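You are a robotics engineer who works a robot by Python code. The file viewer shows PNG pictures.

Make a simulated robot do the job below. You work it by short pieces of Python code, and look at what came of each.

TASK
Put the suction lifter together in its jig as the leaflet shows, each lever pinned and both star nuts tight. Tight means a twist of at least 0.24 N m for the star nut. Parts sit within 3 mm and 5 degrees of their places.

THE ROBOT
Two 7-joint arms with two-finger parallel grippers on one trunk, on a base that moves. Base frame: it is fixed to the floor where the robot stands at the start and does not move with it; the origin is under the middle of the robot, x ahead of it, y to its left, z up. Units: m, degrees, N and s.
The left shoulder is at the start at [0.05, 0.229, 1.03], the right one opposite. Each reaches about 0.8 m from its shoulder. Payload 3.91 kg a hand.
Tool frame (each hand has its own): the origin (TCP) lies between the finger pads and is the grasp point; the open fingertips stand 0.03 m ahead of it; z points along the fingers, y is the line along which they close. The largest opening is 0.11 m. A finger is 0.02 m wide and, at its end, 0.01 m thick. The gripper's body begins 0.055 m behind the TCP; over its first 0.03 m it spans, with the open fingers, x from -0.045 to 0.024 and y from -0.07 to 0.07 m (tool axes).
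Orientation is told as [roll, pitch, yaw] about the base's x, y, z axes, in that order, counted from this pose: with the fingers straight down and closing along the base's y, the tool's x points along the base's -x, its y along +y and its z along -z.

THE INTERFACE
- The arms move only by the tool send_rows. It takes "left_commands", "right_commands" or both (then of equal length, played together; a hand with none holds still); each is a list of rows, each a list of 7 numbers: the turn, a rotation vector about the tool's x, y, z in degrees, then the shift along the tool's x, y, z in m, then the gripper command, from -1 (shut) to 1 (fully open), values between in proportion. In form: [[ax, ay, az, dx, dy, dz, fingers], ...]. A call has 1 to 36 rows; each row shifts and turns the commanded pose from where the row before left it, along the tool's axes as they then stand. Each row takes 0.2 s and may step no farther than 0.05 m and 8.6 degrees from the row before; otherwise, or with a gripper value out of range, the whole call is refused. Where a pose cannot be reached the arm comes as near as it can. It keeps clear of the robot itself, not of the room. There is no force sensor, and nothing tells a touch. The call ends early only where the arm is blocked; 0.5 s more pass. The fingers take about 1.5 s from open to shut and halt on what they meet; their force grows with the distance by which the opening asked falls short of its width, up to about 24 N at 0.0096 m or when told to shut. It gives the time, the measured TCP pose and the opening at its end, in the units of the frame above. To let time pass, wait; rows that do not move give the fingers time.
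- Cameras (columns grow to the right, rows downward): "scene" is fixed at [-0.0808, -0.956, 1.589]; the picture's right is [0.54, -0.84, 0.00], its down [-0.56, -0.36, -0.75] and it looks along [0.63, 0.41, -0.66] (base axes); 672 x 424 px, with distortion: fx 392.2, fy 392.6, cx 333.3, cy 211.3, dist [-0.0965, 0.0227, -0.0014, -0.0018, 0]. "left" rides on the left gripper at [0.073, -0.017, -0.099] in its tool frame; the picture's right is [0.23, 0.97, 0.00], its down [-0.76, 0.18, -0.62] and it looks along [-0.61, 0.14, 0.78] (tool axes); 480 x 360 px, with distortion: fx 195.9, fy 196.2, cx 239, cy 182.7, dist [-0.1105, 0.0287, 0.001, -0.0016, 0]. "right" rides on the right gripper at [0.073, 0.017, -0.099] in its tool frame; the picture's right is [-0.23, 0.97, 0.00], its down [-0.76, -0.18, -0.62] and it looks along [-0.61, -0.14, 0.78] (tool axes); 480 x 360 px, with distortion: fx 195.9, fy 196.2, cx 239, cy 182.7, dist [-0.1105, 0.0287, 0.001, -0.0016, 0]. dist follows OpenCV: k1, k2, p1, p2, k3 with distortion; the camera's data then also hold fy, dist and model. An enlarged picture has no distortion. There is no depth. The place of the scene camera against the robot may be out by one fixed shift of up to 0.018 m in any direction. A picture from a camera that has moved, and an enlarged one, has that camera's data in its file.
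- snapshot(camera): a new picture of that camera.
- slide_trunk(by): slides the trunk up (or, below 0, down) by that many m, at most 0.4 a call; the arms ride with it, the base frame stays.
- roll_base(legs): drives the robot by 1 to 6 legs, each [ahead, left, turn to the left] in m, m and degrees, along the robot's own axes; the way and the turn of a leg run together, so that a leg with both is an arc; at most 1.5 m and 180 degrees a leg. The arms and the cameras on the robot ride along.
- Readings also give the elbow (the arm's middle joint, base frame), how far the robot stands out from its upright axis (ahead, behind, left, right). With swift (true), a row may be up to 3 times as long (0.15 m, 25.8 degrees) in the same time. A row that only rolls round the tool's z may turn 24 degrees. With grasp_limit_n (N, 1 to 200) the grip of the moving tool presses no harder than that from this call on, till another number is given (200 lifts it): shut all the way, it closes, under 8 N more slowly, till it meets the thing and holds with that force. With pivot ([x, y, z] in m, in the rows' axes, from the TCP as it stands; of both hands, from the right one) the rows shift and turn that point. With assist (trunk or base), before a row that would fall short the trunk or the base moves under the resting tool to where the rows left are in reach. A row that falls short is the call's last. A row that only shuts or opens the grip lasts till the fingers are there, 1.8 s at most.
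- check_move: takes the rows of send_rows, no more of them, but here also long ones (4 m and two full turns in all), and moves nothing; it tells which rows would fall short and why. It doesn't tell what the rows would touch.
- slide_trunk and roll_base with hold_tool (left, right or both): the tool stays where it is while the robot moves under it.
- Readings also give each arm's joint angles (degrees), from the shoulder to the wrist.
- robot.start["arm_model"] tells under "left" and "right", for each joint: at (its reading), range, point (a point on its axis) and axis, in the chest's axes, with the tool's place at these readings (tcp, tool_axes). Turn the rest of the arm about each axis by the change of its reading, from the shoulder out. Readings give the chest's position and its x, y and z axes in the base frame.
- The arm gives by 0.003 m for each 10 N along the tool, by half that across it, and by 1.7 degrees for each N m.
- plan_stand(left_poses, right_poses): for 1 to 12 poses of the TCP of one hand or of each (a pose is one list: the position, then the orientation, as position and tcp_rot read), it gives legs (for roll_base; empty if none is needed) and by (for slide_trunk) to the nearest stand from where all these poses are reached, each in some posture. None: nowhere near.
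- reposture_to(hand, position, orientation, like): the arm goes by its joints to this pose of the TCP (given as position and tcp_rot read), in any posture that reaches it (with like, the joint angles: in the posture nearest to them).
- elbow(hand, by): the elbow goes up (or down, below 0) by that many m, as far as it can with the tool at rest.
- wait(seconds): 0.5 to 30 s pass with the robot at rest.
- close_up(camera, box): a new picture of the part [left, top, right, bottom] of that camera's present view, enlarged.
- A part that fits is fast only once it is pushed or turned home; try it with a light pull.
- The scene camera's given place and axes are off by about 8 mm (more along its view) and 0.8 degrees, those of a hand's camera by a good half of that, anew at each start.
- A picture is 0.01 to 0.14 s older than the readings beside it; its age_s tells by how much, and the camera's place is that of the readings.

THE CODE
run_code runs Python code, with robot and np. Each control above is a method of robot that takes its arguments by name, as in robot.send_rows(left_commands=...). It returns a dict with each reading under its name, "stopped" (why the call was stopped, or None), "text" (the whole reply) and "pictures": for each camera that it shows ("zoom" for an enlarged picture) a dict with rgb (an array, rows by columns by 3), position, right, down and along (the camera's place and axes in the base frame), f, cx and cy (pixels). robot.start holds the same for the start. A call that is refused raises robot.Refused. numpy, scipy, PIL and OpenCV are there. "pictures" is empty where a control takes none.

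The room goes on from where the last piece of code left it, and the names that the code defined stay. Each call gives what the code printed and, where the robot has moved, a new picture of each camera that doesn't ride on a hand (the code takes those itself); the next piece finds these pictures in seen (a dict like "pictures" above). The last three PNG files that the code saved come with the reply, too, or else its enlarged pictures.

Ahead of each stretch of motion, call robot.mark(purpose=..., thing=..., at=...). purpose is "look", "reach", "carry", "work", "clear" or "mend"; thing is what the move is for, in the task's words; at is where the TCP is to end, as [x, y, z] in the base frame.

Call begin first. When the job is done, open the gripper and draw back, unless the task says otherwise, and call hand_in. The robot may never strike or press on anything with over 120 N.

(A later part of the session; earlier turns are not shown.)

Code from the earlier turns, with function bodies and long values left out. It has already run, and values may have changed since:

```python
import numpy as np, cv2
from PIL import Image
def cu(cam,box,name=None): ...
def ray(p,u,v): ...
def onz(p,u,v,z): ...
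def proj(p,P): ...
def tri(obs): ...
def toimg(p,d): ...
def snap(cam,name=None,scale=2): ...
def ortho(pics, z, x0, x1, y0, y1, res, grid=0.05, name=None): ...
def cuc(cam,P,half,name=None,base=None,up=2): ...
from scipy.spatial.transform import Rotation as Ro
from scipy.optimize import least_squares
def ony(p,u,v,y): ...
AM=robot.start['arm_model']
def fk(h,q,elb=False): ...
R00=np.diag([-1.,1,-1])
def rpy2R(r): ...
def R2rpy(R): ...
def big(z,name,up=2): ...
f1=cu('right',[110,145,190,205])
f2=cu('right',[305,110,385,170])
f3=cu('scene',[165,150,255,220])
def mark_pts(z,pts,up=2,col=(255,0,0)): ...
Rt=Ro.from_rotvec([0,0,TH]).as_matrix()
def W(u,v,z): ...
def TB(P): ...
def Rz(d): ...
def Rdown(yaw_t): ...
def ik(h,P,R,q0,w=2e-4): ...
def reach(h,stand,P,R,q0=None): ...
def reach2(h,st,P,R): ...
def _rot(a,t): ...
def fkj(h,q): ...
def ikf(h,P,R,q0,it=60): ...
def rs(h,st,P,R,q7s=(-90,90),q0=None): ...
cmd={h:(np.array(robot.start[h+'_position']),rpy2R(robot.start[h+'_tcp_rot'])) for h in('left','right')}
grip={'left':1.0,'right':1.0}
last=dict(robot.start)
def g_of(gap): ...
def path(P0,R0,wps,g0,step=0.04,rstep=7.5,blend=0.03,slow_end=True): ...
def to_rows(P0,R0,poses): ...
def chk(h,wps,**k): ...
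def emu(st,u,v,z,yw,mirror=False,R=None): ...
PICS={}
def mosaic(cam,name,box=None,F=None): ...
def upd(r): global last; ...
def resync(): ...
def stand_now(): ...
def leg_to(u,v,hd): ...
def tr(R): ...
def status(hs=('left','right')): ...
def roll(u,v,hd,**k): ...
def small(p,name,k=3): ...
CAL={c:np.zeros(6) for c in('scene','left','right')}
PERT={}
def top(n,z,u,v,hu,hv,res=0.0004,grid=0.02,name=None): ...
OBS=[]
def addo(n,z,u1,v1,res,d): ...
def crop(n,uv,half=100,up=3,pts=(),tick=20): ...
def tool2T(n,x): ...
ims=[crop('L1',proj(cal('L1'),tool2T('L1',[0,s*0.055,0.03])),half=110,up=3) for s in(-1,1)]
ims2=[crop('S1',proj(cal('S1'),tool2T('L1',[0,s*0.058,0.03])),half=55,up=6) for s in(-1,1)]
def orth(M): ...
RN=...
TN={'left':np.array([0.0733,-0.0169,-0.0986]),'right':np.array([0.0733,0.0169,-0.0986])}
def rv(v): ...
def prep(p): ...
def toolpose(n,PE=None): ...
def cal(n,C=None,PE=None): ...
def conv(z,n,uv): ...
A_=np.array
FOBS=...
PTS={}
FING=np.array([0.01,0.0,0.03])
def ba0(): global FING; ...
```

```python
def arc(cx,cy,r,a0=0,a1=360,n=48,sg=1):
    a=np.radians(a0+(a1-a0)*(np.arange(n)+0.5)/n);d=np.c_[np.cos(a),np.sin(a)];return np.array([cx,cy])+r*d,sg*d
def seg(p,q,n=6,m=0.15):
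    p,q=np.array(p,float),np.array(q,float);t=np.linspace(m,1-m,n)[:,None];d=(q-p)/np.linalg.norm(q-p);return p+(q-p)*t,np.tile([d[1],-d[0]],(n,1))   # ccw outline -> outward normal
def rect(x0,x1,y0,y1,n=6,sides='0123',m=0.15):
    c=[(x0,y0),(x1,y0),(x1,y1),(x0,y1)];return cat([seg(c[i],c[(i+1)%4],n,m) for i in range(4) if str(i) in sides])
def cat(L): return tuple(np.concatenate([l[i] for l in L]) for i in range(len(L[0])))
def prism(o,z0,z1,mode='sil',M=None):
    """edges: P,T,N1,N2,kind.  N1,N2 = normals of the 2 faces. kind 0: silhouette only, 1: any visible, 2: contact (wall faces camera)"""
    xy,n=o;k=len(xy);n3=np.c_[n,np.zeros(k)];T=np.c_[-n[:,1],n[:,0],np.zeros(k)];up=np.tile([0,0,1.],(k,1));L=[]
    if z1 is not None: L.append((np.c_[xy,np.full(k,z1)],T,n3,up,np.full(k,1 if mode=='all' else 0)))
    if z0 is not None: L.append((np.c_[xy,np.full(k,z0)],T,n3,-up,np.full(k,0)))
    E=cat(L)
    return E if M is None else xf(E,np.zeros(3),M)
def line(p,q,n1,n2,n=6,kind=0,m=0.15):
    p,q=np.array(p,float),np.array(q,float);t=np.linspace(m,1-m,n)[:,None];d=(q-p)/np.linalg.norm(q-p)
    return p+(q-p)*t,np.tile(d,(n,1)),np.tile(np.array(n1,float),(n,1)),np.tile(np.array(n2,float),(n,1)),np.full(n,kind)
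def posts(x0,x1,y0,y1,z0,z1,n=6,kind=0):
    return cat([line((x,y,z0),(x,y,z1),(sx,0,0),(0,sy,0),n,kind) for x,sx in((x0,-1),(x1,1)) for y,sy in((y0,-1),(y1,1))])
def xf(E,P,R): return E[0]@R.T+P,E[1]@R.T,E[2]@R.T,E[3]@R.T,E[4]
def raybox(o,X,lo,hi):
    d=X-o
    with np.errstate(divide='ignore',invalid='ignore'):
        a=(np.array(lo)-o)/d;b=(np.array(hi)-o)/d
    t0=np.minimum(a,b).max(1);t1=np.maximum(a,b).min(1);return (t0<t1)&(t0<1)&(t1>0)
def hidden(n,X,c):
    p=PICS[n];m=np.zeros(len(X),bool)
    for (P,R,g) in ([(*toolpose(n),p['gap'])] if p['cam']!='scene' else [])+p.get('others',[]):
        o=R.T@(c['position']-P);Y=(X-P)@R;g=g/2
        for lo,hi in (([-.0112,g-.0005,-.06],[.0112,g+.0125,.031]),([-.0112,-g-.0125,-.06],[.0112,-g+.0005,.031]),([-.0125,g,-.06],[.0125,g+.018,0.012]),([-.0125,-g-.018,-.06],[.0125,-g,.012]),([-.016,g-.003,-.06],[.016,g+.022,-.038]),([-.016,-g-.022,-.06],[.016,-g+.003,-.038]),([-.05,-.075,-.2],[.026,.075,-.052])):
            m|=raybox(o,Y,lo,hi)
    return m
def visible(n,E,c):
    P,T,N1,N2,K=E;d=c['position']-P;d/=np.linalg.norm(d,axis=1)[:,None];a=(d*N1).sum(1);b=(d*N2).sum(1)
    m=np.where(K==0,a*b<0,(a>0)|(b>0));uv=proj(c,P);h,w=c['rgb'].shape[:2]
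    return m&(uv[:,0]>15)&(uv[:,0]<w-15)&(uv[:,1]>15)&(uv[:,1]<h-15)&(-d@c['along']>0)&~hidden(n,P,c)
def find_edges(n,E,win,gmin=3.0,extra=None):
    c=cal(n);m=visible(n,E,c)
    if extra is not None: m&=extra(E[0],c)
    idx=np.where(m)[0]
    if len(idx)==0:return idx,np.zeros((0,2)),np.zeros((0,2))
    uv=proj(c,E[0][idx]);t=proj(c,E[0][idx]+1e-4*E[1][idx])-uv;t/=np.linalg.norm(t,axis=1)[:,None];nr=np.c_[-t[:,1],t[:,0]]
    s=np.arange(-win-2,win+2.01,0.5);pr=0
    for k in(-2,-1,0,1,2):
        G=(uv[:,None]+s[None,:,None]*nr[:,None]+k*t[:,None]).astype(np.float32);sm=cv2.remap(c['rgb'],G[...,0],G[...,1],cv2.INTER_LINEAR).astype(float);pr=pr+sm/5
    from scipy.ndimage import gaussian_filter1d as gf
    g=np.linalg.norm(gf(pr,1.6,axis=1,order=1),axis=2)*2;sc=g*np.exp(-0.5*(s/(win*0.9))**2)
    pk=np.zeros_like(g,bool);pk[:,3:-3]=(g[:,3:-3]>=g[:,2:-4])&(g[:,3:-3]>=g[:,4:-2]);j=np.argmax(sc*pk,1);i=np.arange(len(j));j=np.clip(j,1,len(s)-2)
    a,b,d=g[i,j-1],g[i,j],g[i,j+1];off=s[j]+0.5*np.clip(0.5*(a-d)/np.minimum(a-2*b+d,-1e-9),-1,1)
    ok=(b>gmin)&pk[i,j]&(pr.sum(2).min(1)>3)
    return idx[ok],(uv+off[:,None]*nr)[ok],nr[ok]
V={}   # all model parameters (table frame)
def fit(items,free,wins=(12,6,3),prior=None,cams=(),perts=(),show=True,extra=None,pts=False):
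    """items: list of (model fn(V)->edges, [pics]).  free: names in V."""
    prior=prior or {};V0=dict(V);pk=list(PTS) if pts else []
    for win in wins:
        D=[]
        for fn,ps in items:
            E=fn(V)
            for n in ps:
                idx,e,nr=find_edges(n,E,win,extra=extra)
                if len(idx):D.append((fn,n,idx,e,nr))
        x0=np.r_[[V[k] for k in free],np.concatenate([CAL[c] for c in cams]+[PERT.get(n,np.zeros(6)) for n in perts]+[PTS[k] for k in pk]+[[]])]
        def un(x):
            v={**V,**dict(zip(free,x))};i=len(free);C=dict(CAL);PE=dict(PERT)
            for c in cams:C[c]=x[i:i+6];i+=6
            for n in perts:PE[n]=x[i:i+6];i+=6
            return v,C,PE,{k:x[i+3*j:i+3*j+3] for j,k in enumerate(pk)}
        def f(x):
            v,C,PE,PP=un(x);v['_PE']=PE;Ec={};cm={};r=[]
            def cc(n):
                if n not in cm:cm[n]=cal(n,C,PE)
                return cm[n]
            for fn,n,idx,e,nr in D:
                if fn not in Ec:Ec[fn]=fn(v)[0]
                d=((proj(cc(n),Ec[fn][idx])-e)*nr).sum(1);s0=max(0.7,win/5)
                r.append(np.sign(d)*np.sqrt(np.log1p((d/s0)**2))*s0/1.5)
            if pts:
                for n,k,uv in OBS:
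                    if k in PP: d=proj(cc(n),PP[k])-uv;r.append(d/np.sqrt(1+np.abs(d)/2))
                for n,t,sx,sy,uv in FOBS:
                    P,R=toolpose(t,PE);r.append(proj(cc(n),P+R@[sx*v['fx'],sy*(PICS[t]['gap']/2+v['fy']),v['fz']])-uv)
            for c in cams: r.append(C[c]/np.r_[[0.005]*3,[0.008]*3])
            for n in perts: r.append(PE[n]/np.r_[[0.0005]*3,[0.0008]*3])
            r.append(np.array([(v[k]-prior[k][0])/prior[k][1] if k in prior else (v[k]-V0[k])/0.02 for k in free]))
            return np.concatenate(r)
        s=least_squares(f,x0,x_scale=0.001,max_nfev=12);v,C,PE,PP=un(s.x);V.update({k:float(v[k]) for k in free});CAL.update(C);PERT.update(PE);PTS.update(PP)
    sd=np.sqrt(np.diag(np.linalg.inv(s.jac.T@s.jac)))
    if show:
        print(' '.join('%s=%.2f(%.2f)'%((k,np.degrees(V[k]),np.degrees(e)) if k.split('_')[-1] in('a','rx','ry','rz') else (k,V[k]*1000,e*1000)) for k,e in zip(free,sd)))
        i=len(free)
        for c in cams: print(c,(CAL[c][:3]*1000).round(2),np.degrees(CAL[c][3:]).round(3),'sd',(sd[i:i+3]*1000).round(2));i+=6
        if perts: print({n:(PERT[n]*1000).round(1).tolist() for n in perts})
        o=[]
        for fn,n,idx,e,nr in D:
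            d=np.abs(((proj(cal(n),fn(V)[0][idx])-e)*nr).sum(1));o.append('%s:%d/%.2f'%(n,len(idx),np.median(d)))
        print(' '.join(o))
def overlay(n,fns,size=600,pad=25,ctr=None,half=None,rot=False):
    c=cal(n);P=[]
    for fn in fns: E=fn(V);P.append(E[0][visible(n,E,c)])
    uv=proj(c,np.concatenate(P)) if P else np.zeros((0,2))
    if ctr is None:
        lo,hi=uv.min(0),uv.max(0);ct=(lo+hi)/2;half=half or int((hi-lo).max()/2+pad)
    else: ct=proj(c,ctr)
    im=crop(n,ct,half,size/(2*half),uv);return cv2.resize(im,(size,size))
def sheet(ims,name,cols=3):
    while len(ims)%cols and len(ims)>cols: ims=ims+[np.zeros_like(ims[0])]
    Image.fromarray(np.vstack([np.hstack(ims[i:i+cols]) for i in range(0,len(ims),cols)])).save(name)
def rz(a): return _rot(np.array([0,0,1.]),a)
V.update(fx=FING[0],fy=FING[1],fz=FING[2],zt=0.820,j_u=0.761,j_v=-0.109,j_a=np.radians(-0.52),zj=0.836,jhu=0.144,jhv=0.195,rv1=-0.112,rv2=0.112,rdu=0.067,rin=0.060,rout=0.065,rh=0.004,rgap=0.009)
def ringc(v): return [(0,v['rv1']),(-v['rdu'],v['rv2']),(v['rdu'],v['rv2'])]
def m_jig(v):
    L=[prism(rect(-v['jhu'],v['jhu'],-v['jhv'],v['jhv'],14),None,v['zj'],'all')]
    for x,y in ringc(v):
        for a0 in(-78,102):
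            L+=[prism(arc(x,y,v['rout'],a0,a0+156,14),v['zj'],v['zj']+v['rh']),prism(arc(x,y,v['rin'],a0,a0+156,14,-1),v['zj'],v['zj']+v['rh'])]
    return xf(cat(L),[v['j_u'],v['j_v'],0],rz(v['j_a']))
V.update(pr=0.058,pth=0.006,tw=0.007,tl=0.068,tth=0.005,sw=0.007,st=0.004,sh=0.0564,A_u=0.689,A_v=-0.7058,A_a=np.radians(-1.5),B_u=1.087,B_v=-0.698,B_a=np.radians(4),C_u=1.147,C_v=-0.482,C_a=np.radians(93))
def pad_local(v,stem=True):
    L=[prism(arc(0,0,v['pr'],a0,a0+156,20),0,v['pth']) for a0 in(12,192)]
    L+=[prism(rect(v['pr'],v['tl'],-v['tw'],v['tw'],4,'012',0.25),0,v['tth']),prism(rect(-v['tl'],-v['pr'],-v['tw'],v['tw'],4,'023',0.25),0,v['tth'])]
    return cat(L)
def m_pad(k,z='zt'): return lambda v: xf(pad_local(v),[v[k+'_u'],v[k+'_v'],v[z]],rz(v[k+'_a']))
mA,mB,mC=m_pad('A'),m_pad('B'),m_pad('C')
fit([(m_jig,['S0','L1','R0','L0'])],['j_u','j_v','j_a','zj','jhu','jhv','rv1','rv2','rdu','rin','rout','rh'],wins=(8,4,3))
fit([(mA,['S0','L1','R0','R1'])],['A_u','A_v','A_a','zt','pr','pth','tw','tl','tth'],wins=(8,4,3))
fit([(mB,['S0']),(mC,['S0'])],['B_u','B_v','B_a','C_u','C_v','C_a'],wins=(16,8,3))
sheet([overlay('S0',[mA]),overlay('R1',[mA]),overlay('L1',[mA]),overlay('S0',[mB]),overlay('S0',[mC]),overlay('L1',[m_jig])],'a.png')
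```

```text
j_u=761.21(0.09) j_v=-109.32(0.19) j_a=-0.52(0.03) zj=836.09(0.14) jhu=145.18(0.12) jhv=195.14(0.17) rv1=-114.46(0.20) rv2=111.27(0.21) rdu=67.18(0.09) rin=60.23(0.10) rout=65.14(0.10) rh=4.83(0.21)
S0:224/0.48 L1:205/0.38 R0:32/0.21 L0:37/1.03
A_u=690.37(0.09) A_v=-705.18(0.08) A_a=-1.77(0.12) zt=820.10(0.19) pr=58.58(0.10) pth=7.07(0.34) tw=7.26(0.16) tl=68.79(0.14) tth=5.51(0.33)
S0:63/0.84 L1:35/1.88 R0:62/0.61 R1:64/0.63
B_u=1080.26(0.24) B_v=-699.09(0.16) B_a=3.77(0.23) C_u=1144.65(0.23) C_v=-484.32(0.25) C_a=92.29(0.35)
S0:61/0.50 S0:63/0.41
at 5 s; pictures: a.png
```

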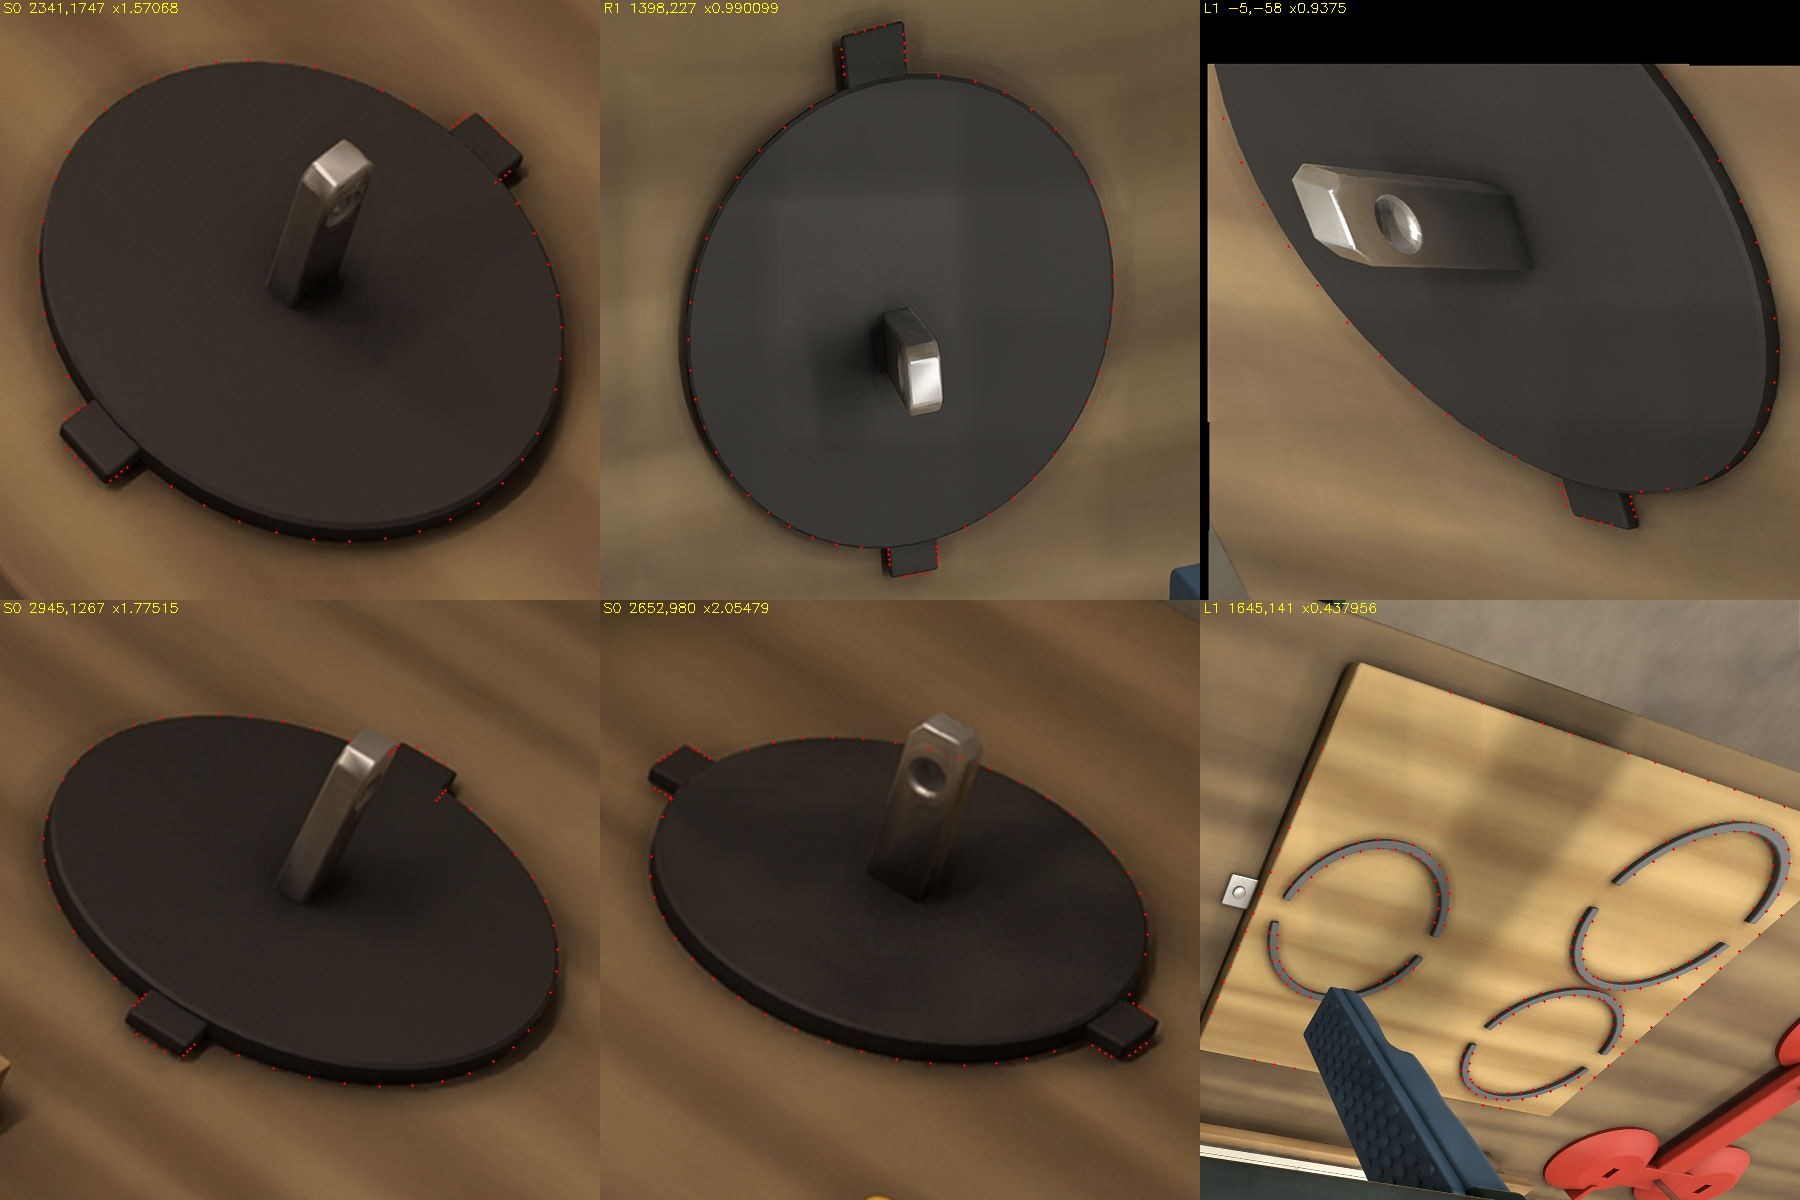

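```python
def TR(yaw=0,tilt=None):
    R=Rz(yaw)@R00
    return R if tilt is None else Ro.from_rotvec(tilt,degrees=True).as_matrix()@R
def wp(P,R,gap=None,step=0.04): return (Rt@np.array(P,float),Rt@R,None if gap is None else g_of(gap),step)
def mark(purpose,thing,P): robot.mark(purpose=purpose,thing=thing,at=[float(x) for x in Rt@np.array(P,float)])
HIST={'left':[],'right':[]}
def send(plans,check=True,**k):
    n=max(len(p) for p in plans.values())
    for h in plans: plans[h]=plans[h]+[plans[h][-1]]*(n-len(plans[h]))
    for i in range(0,n,36):
        args={h+'_commands':to_rows(*cmd[h],plans[h][i:i+36]) for h in plans}
        if check:
            t=robot.check_move(**args)['text']
            if 'every row is in reach' not in t: raise RuntimeError(t)
        r=robot.send_rows(**args,**k);upd(r)
        for h in plans:
            p=plans[h][i:i+36][-1];cmd[h]=(p[0],p[1]);grip[h]=p[2];HIST[h].append((cmd[h],np.array(last[h+'_position']),rpy2R(last[h+'_tcp_rot'])))
        if r['stopped']: print('STOPPED',r['stopped']);break
    status(tuple(plans));return r
def go(h,wps,blend=0.03,rstep=7.5,**k): return send({h:path(*cmd[h],wps,grip[h],blend=blend,rstep=rstep)},**k)
def go2(wl,wr,**k): return send({'left':path(*cmd['left'],wl,grip['left']),'right':path(*cmd['right'],wr,grip['right'])},**k)
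def cT(h): return Rt.T@cmd[h][0],Rt.T@cmd[h][1]
def fingers(h,gap,**k): return send({h:[(cmd[h][0],cmd[h][1],g_of(gap))]},check=False,**k)
mark('clear','room over the jig',[0.70,0.04,1.05])
r=go('left',[wp([0.70,0.04,1.05],TR(0))]);print(list(r['pictures']))
P=[V['A_u'],V['A_v'],0.965];R=TR(np.degrees(V['A_a']))
mark('reach','first suction pad',P)
q=rs('right',stand_now(),W(*P),Rt@R,q7s=(-120,))[0];print(q)
r=robot.reposture_to(hand='right',position=[float(x) for x in W(*P)],orientation=[float(x) for x in R2rpy(Rt@R)],like=[float(x) for x in q]);upd(r)
cmd['right']=(W(*P),Rt@R);status()
```

```text
left T [0.7014 0.0433 1.0479] [-0.2 -0.1  0. ] gap 0.11 | read-cmd mm [ 1.4  3.3 -2.1] [-0.2 -0.1 -0. ] q [162.8, 78.0, -132.9, 101.8, -70.8, 115.4, -157.2]
t 7.5 stand (np.float64(0.3612), np.float64(-0.4026), np.float64(0.4), -0.0003) stopped None
[]
[ 125.24676388   75.00910543 -102.0616555   125.83771547  -69.60126174
  102.48266645 -125.71731081]
left T [0.7014 0.0428 1.048 ] [ 0.  -0.2  0.2] gap 0.11 | read-cmd mm [ 1.4  2.8 -2. ] [ 0.  -0.2  0.2] q [162.0, 78.5, -132.4, 102.5, -71.4, 115.2, -156.8]
right T [ 0.691  -0.7046  0.9644] [ 0.3  0.  -2. ] gap 0.11 | read-cmd mm [ 0.6  0.5 -0.6] [ 0.3  -0.01 -0.23] q [117.6, 75.8, -94.7, 126.1, -71.0, 103.5, -125.5]
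t 11.9 stand (np.float64(0.3612), np.float64(-0.4026), np.float64(0.4), 0.0057) stopped None
at 12 s; pictures: scene
```

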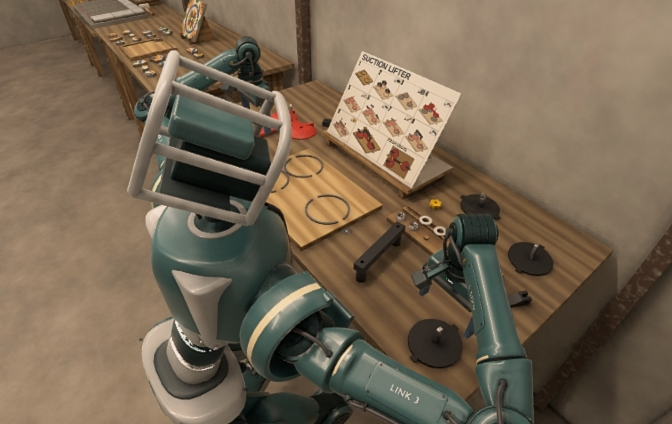

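```python
def shot(cam,name,box=None):
    p=mosaic(cam,name,box=box if box is not None else ([0,0,480,260] if cam!='scene' else [290,130,520,300]));prep(p);return p
shot('right','R2');shot('left','L2')
ALLP=['R0','L0','R1','L1','R2','L2']
JP=['j_u','j_v','j_a','zj','jhu','jhv','rv1','rv2','rdu','rin','rout','rh']
FP={'fx':(0.01,0.001),'fy':(0,0.0007),'fz':(0.03,0.001)}
sheet([overlay('R2',[mA],800),overlay('L2',[m_jig],800)],'a.png',2)
fit([(m_jig,['S0','L1','R0','L0','L2']),(mA,['S0','L1','R0','R1','R2']),(mB,['S0']),(mC,['S0'])],JP+['A_u','A_v','A_a','zt','pr','pth','tw','tl','tth','B_u','B_v','B_a','C_u','C_v','C_a','fx','fy','fz'],wins=(20,8,4,3),prior=FP,cams=list(CAL),perts=ALLP,pts=True)
small(PICS['L2'],'b.png')
```

```text
j_u=761.40(0.45) j_v=-109.47(0.34) j_a=-0.56(0.04) zj=836.99(1.12) jhu=144.90(0.15) jhv=194.83(0.21) rv1=-114.58(0.18) rv2=110.56(0.17) rdu=67.13(0.08) rin=60.08(0.08) rout=65.09(0.09) rh=4.81(0.15) A_u=691.00(0.45) A_v=-705.11(0.35) A_a=-1.89(0.07) zt=820.10(1.15) pr=58.86(0.10) pth=6.18(0.24) tw=7.50(0.07) tl=68.88(0.13) tth=4.65(0.23) B_u=1081.72(0.88) B_v=-698.84(0.51) B_a=3.74(0.24) C_u=1146.55(0.93) C_v=-483.48(0.53) C_a=92.00(0.30) fx=9.68(0.06) fy=0.52(0.21) fz=29.58(0.94)
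scene [-10.84   5.32  -4.87] [0.502 0.684 0.246] sd [0.77 0.75 1.25]
left [ 0.56 -5.29  0.65] [-0.423  0.049  0.048] sd [0.3  0.16 1.05]
right [-5.14 -3.06  5.15] [-0.242 -0.43   0.06 ] sd [0.32 0.19 1.05]
{'R0': [0.1, -0.5, 0.5, 0.1, 0.3, -1.1], 'L0': [-0.2, -0.1, -0.1, 0.1, 0.2, -0.3], 'R1': [0.2, -0.1, -0.2, -0.0, -0.3, 0.6], 'L1': [0.2, 0.4, -0.0, 0.3, -0.4, 0.1], 'R2': [-0.1, 0.0, 0.3, -0.0, 0.0, -0.1], 'L2': [-0.1, 0.2, -0.4, -0.4, 0.1, 0.2]}
S0:224/0.39 L1:206/0.40 R0:31/0.59 L0:37/0.24 L2:198/0.41 S0:63/0.20 L1:39/0.35 R0:63/0.48 R1:64/0.18 R2:63/0.20 S0:59/0.13 S0:63/0.22
at 12 s; pictures: a.png, b.png
```

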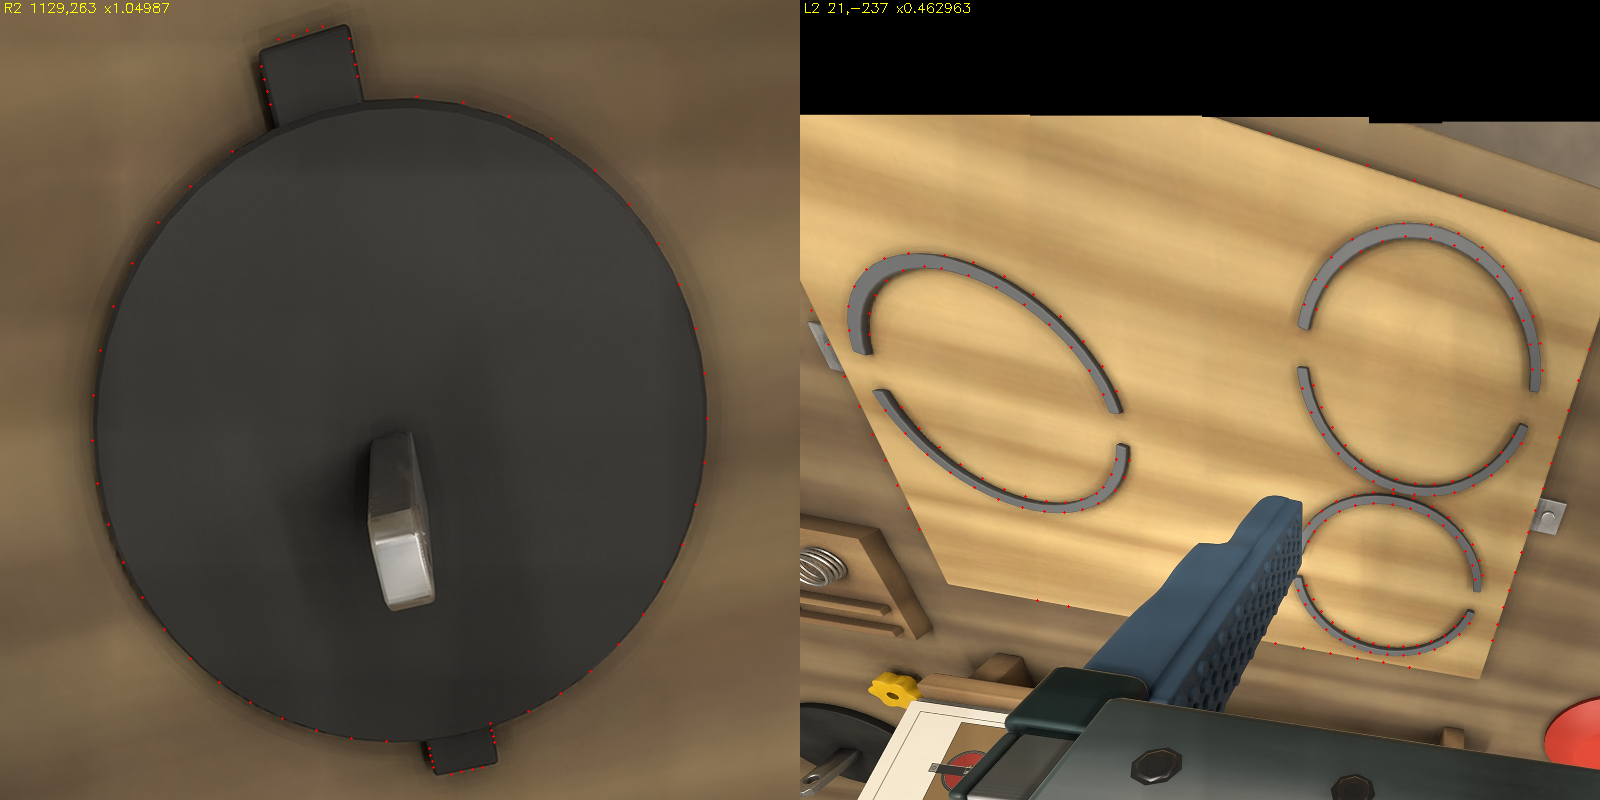

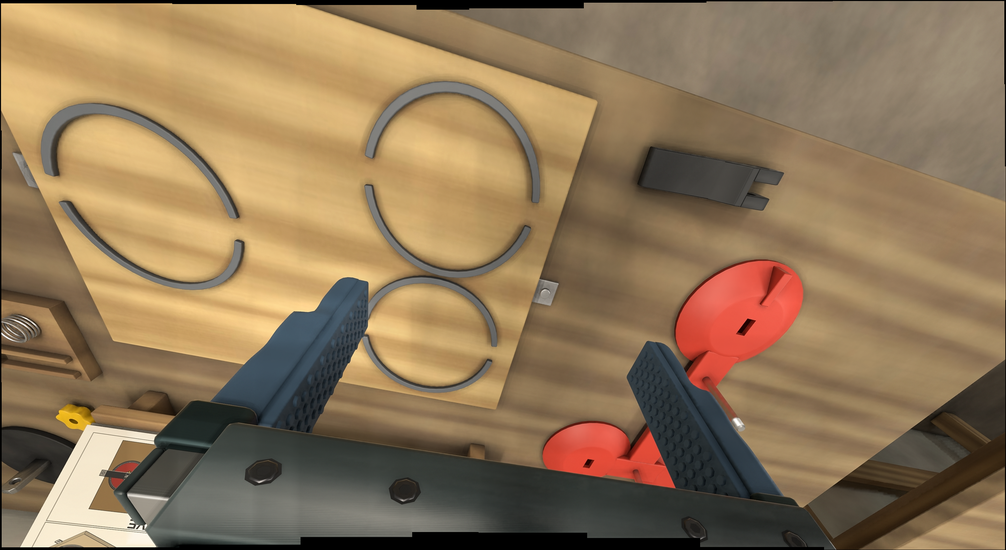

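```python
def sync(h,n):
    P,R=toolpose(n);P0,R0_=cT(h);print('sync',h,((P-P0)*1000).round(2),Ro.from_matrix(R@R0_.T).as_rotvec(degrees=True).round(2));cmd[h]=(Rt@P,Rt@R)
sync('right','R2');sync('left','L2')
P=np.array([V['A_u'],V['A_v'],0.866]);R=TR(np.degrees(V['A_a']))
mark('reach','first suction pad',P)
go('right',[wp(P+[0,0,0.03],R,0.045,0.025),wp(P,R,0.03,0.012)])
fingers('right',0)
small(shot('right','R3',[120,0,400,240]),'a.png',2)
```

```text
sync right [ 0.09 -0.14 -0.78] [ 0.35  0.17 -0.19]
sync left [ 0.7   2.45 -2.92] [-0.02 -0.16  0.18]
right T [ 0.6905 -0.7061  0.8656] [-0.4  0.1 -1.8] gap 0.0299 | read-cmd mm [-0.5 -1.  -0.4] [-0.4   0.11  0.09] q [104.6, 78.7, -101.1, 131.0, -85.9, 91.0, -125.9]
t 13.5 stand (np.float64(0.3612), np.float64(-0.4026), np.float64(0.4), 0.0057) stopped None
right T [ 0.6906 -0.7063  0.8656] [-0.4  0.1 -1.8] gap 0.0004 | read-cmd mm [-0.4 -1.2 -0.4] [-0.4   0.11  0.09] q [104.5, 78.7, -101.0, 131.0, -85.9, 91.0, -125.9]
t 14.3 stand (np.float64(0.3612), np.float64(-0.4026), np.float64(0.4), 0.0057) stopped None
at 14 s; pictures: scene, a.png
```

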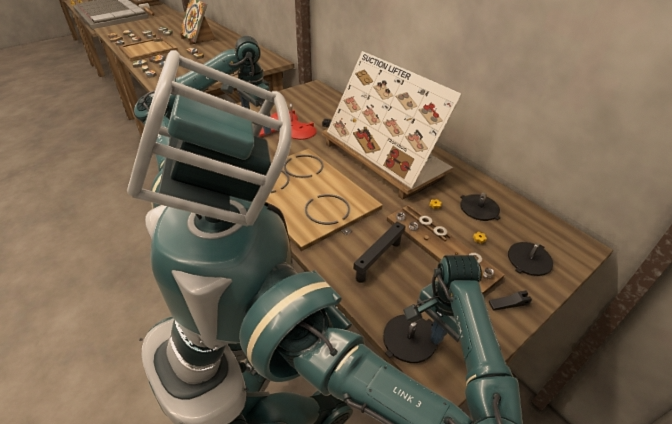

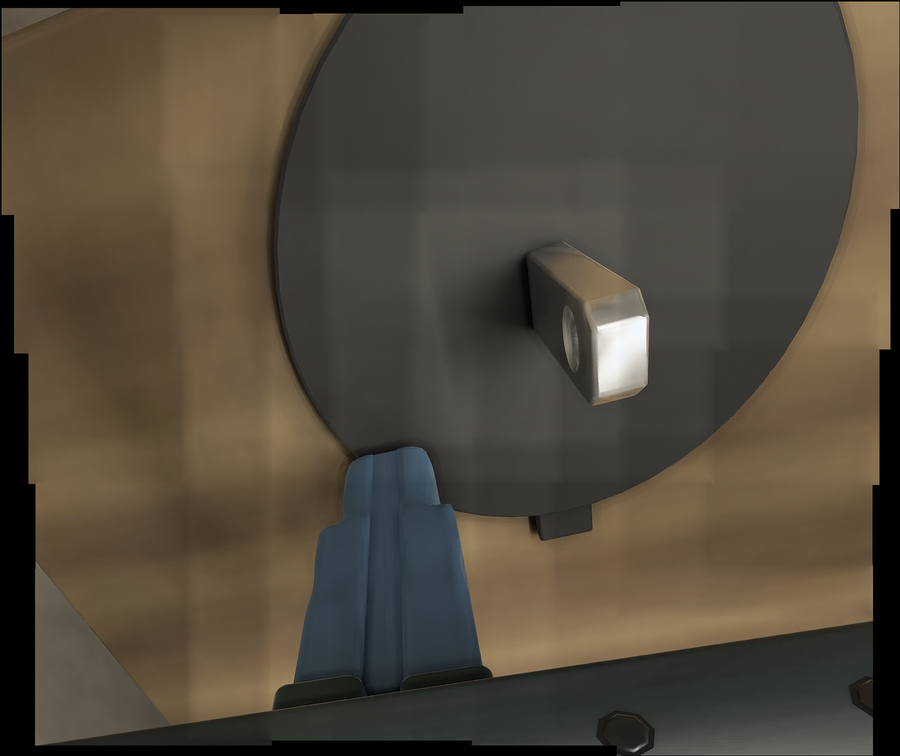

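```python
shot('scene','S2',[330,170,580,390])
c=cal('R3');P=onz(c,622*2,355*2,0.8765);print(P)
V.update(A2_u=P[0],A2_v=P[1],A2_a=V['A_a']);mA2=m_pad('A2')
fit([(mA2,['S2','R3'])],['A2_u','A2_v','A2_a'],wins=(40,20,8,3))
sheet([overlay('R3',[mA2],700),overlay('S2',[mA2],700,pad=100)],'a.png',2)
top('S2',0.835,0.85,-0.55,0.3,0.3,0.0006,0.05,'b.png');
```

```text
[ 0.65553327 -0.66340899  0.8765    ]
A2_u=656.58(0.09) A2_v=-663.27(0.06) A2_a=0.09(0.09)
S2:53/0.90 R3:37/1.28
at 14 s; pictures: a.png, b.png
```

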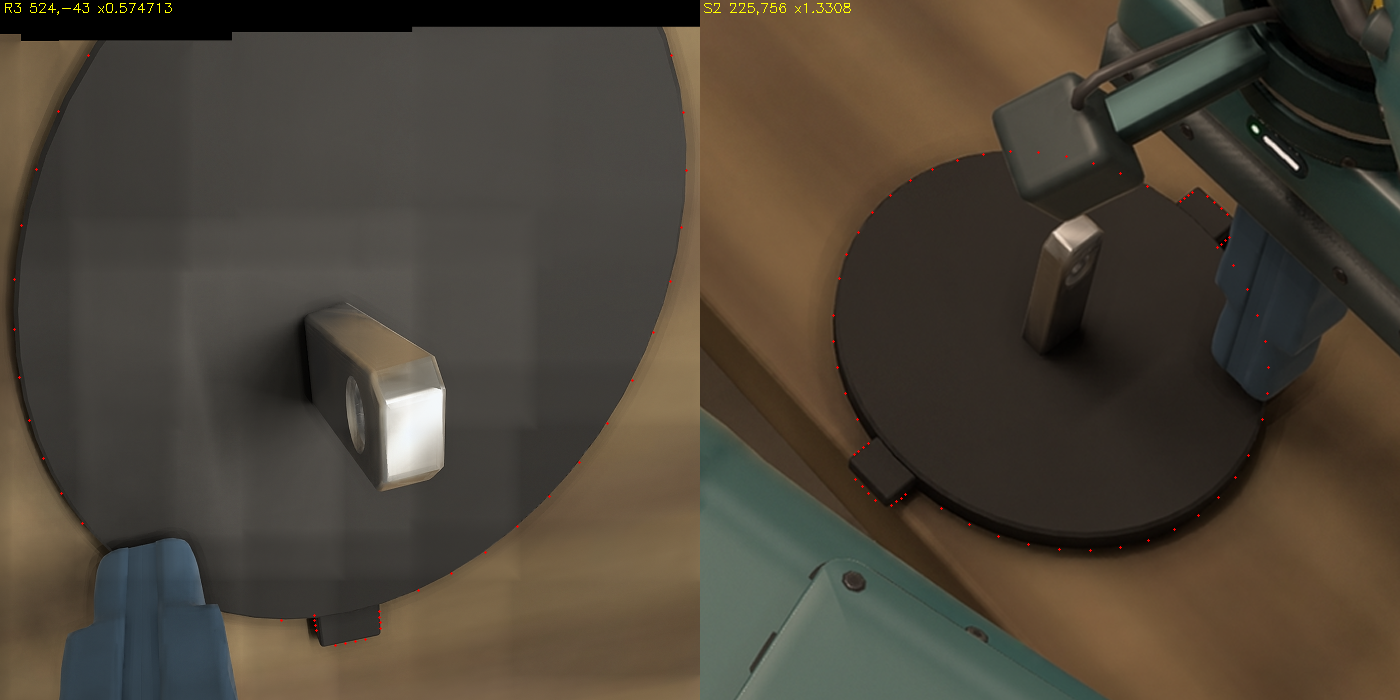

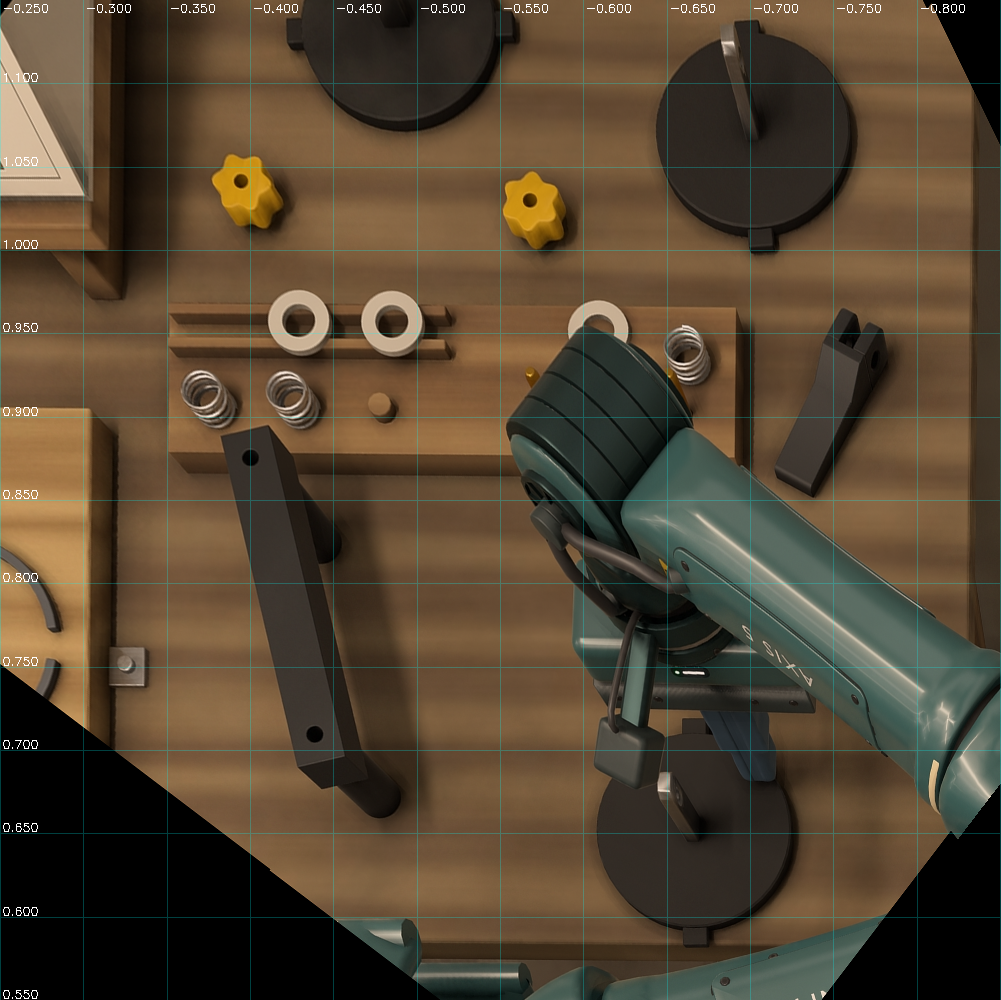

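```python
Pt,Rtt=np.array([0.69037,-0.70518,0.965]),TR(-1.77);Ps,Rs=toolpose('R2');Pn,Rn=cT('right')
D=Rtt@Rs.T;cmd['right']=(Rt@(Pt+D@(Pn-Ps)),Rt@D@Rn);status(('right',))
P=np.array([V['A2_u'],V['A2_v'],0.866]);R=TR(np.degrees(V['A2_a']))
mark('mend','first suction pad',P)
go('right',[wp([0.695,-0.666,0.868],R,0.04,0.010),wp(P,R,0.035,0.012)],blend=0.01)
p=snap('right','a.png')
```

```text
right T [ 0.6906 -0.7063  0.8656] [-0.4  0.1 -1.8] gap 0.0004 | read-cmd mm [-0.6 -0.7 -1.2] [-0.05  0.28 -0.1 ] q [104.5, 78.7, -101.0, 131.0, -85.9, 91.0, -125.9]
t 14.3 stand (np.float64(0.3612), np.float64(-0.4026), np.float64(0.4), 0.0057) stopped None
right T [ 0.6554 -0.6645  0.867 ] [-0.2 -0.4 -0.1] gap 0.035 | read-cmd mm [-1.2 -1.2  1. ] [-0.2  -0.4  -0.19] q [106.3, 75.7, -101.9, 140.2, -84.8, 89.5, -115.7]
t 16.3 stand (np.float64(0.3612), np.float64(-0.4026), np.float64(0.4), 0.0054) stopped None
at 16 s; pictures: scene, a.png
```

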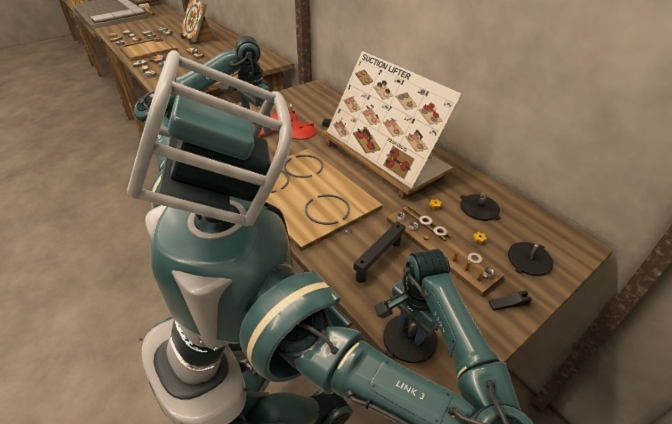

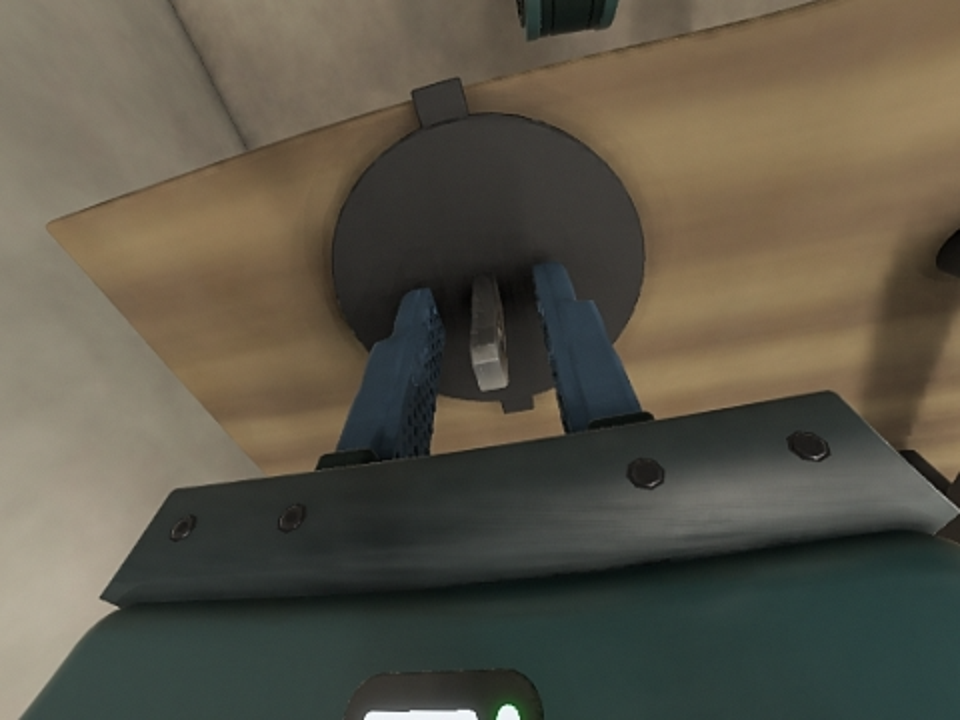

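```python
def ringT(i): x,y=ringc(V)[i];return np.array([V['j_u'],V['j_v'],0])+rz(V['j_a'])@[x,y,0]
print([ringT(i).round(4) for i in range(3)])
fingers('right',0)
assert 0.004<last['right_finger_gap']<0.011
JA=np.degrees(V['j_a']);Rp=TR(JA-90);Ph=ringT(0)+[0,0,0.866+0.017+0.012]
mark('carry','first suction pad',Ph-[0,0,0.012])
go('right',[wp([0.675,-0.66,0.955],TR(-5),None,0.03),wp([0.74,-0.45,0.965],TR(-45)),wp(Ph+[0,0,0.055],Rp),wp(Ph,Rp,None,0.02)])
shot('right','R4',[110,0,400,240]);shot('left','L4',[0,20,160,170])
small(PICS['R4'],'a.png',2);small(PICS['L4'],'b.png',2)
```

```text
[array([ 0.7603, -0.224 ,  0.    ]), array([0.6954, 0.0017, 0.    ]), array([8.296e-01, 4.000e-04, 0.000e+00])]
right T [ 0.6554 -0.6644  0.867 ] [ 0.  -0.1 -0. ] gap 0.0079 | read-cmd mm [-1.1 -1.2  1. ] [ 0.   -0.1  -0.09] q [106.2, 75.7, -101.9, 139.9, -84.5, 89.4, -116.0]
t 17.3 stand (np.float64(0.3612), np.float64(-0.4026), np.float64(0.4), 0.0054) stopped None
right T [ 0.7617 -0.2254  0.8953] [ -0.2   0.  -90.5] gap 0.0079 | read-cmd mm [ 1.4 -1.3  0.3] [0.   0.2  0.06] q [110.2, -18.5, -105.4, 64.8, -62.7, 79.6, -11.3]
t 21.3 stand (np.float64(0.3612), np.float64(-0.4026), np.float64(0.4), 0.0064) stopped None
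at 21 s; pictures: scene, a.png, b.png
```

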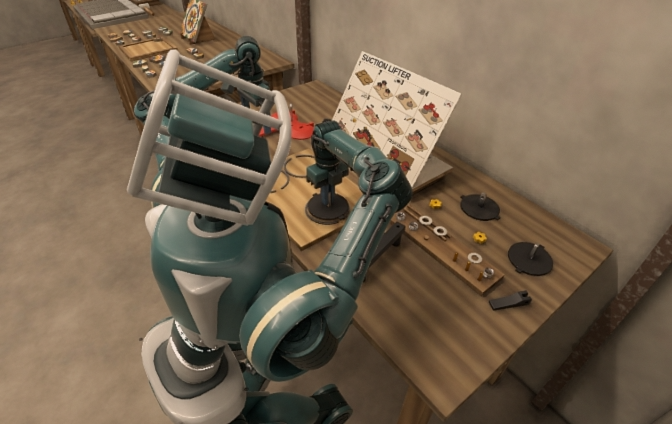

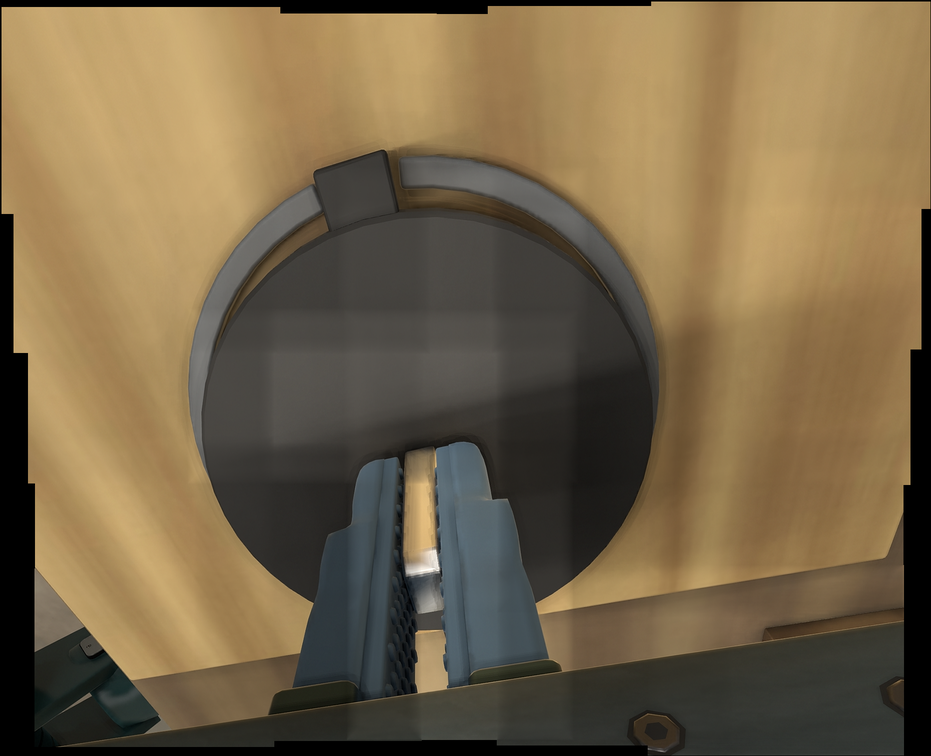

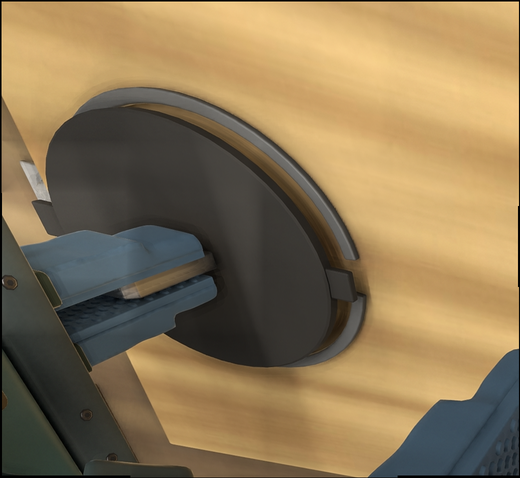

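```python
def Rof(v,k): return rv(np.array([v[k+'_rx'],v[k+'_ry'],0]))@rz(v[k+'_a'])
def Pof(v,k): return np.array([v[k+'_u'],v[k+'_v'],v[k+'_z']])
def setp(k,P,a,rx=0,ry=0): V.update({k+'_u':P[0],k+'_v':P[1],k+'_z':P[2],k+'_a':a,k+'_rx':rx,k+'_ry':ry})
def six(k): return [k+s for s in('_u','_v','_z','_a','_rx','_ry')]
def m6(local,k): return lambda v: xf(local(v),Pof(v,k),Rof(v,k))
def occ_discs(discs):
    """discs: list of fn()->(centre,r): hide points that lie lower than the disc and behind it"""
    def ex(P,c):
        m=np.ones(len(P),bool);o=c['position']
        for fn in discs:
            C,r=fn();t=(C[2]-o[2])/(P[:,2]-o[2]);X=o+(P-o)*t[:,None];m&=~((np.linalg.norm(X[:,:2]-C[:2],axis=1)<r)&(P[:,2]<C[2]-0.0068))
        return m
    return ex
def samepose(n,m): PICS[n]['pose']=PICS[m].get('pose',m);PICS[n]['Pt0']=PICS[m]['Pt0'];PICS[n]['Rt0']=PICS[m]['Rt0']
def others(n,*src): PICS[n]['others']=[(*toolpose(s),PICS[s]['gap']) for s in src]
shot('scene','S4',[280,165,392,245]);others('S4','R4');others('L4','R4')
setp('H',ringT(0)+[0,0,V['zj']+0.012],V['j_a']+np.pi/2);mH=m6(pad_local,'H')
exH=occ_discs([lambda:(Pof(V,'H')+[0,0,0.006],0.061)])
fit([(m_jig,['R4','L4']),(mH,['R4','L4','S4'])],six('H'),wins=(25,12,6,3),perts=['R4','L4'],extra=exH)
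print('pad-ring mm',((Pof(V,'H')-ringT(0)-[0,0,V['zj']])*1000).round(2),'yaw',np.degrees(V['H_a']-V['j_a'])-90,'tool',toolpose('R4')[0].round(4))
sheet([overlay(n,[mH,m_jig],600,ctr=Pof(V,'H'),half=h) for n,h in(('R4',560),('L4',380),('S4',190))],'a.png')
```

```text
H_u=760.82(0.09) H_v=-225.01(0.09) H_z=850.10(0.22) H_a=89.68(0.09) H_rx=0.20(0.16) H_ry=0.54(0.20)
{'R4': [-0.5, 0.0, 0.5, 0.1, 0.1, -0.0], 'L4': [0.1, 0.7, -0.1, 0.4, -0.1, 0.2]}
R4:20/0.99 L4:32/0.90 R4:36/0.75 L4:51/0.59 S4:44/1.25
pad-ring mm [ 0.55 -0.96 13.11] yaw 0.2484989103977142 tool [ 0.761  -0.2254  0.8953]
at 21 s; pictures: a.png
```

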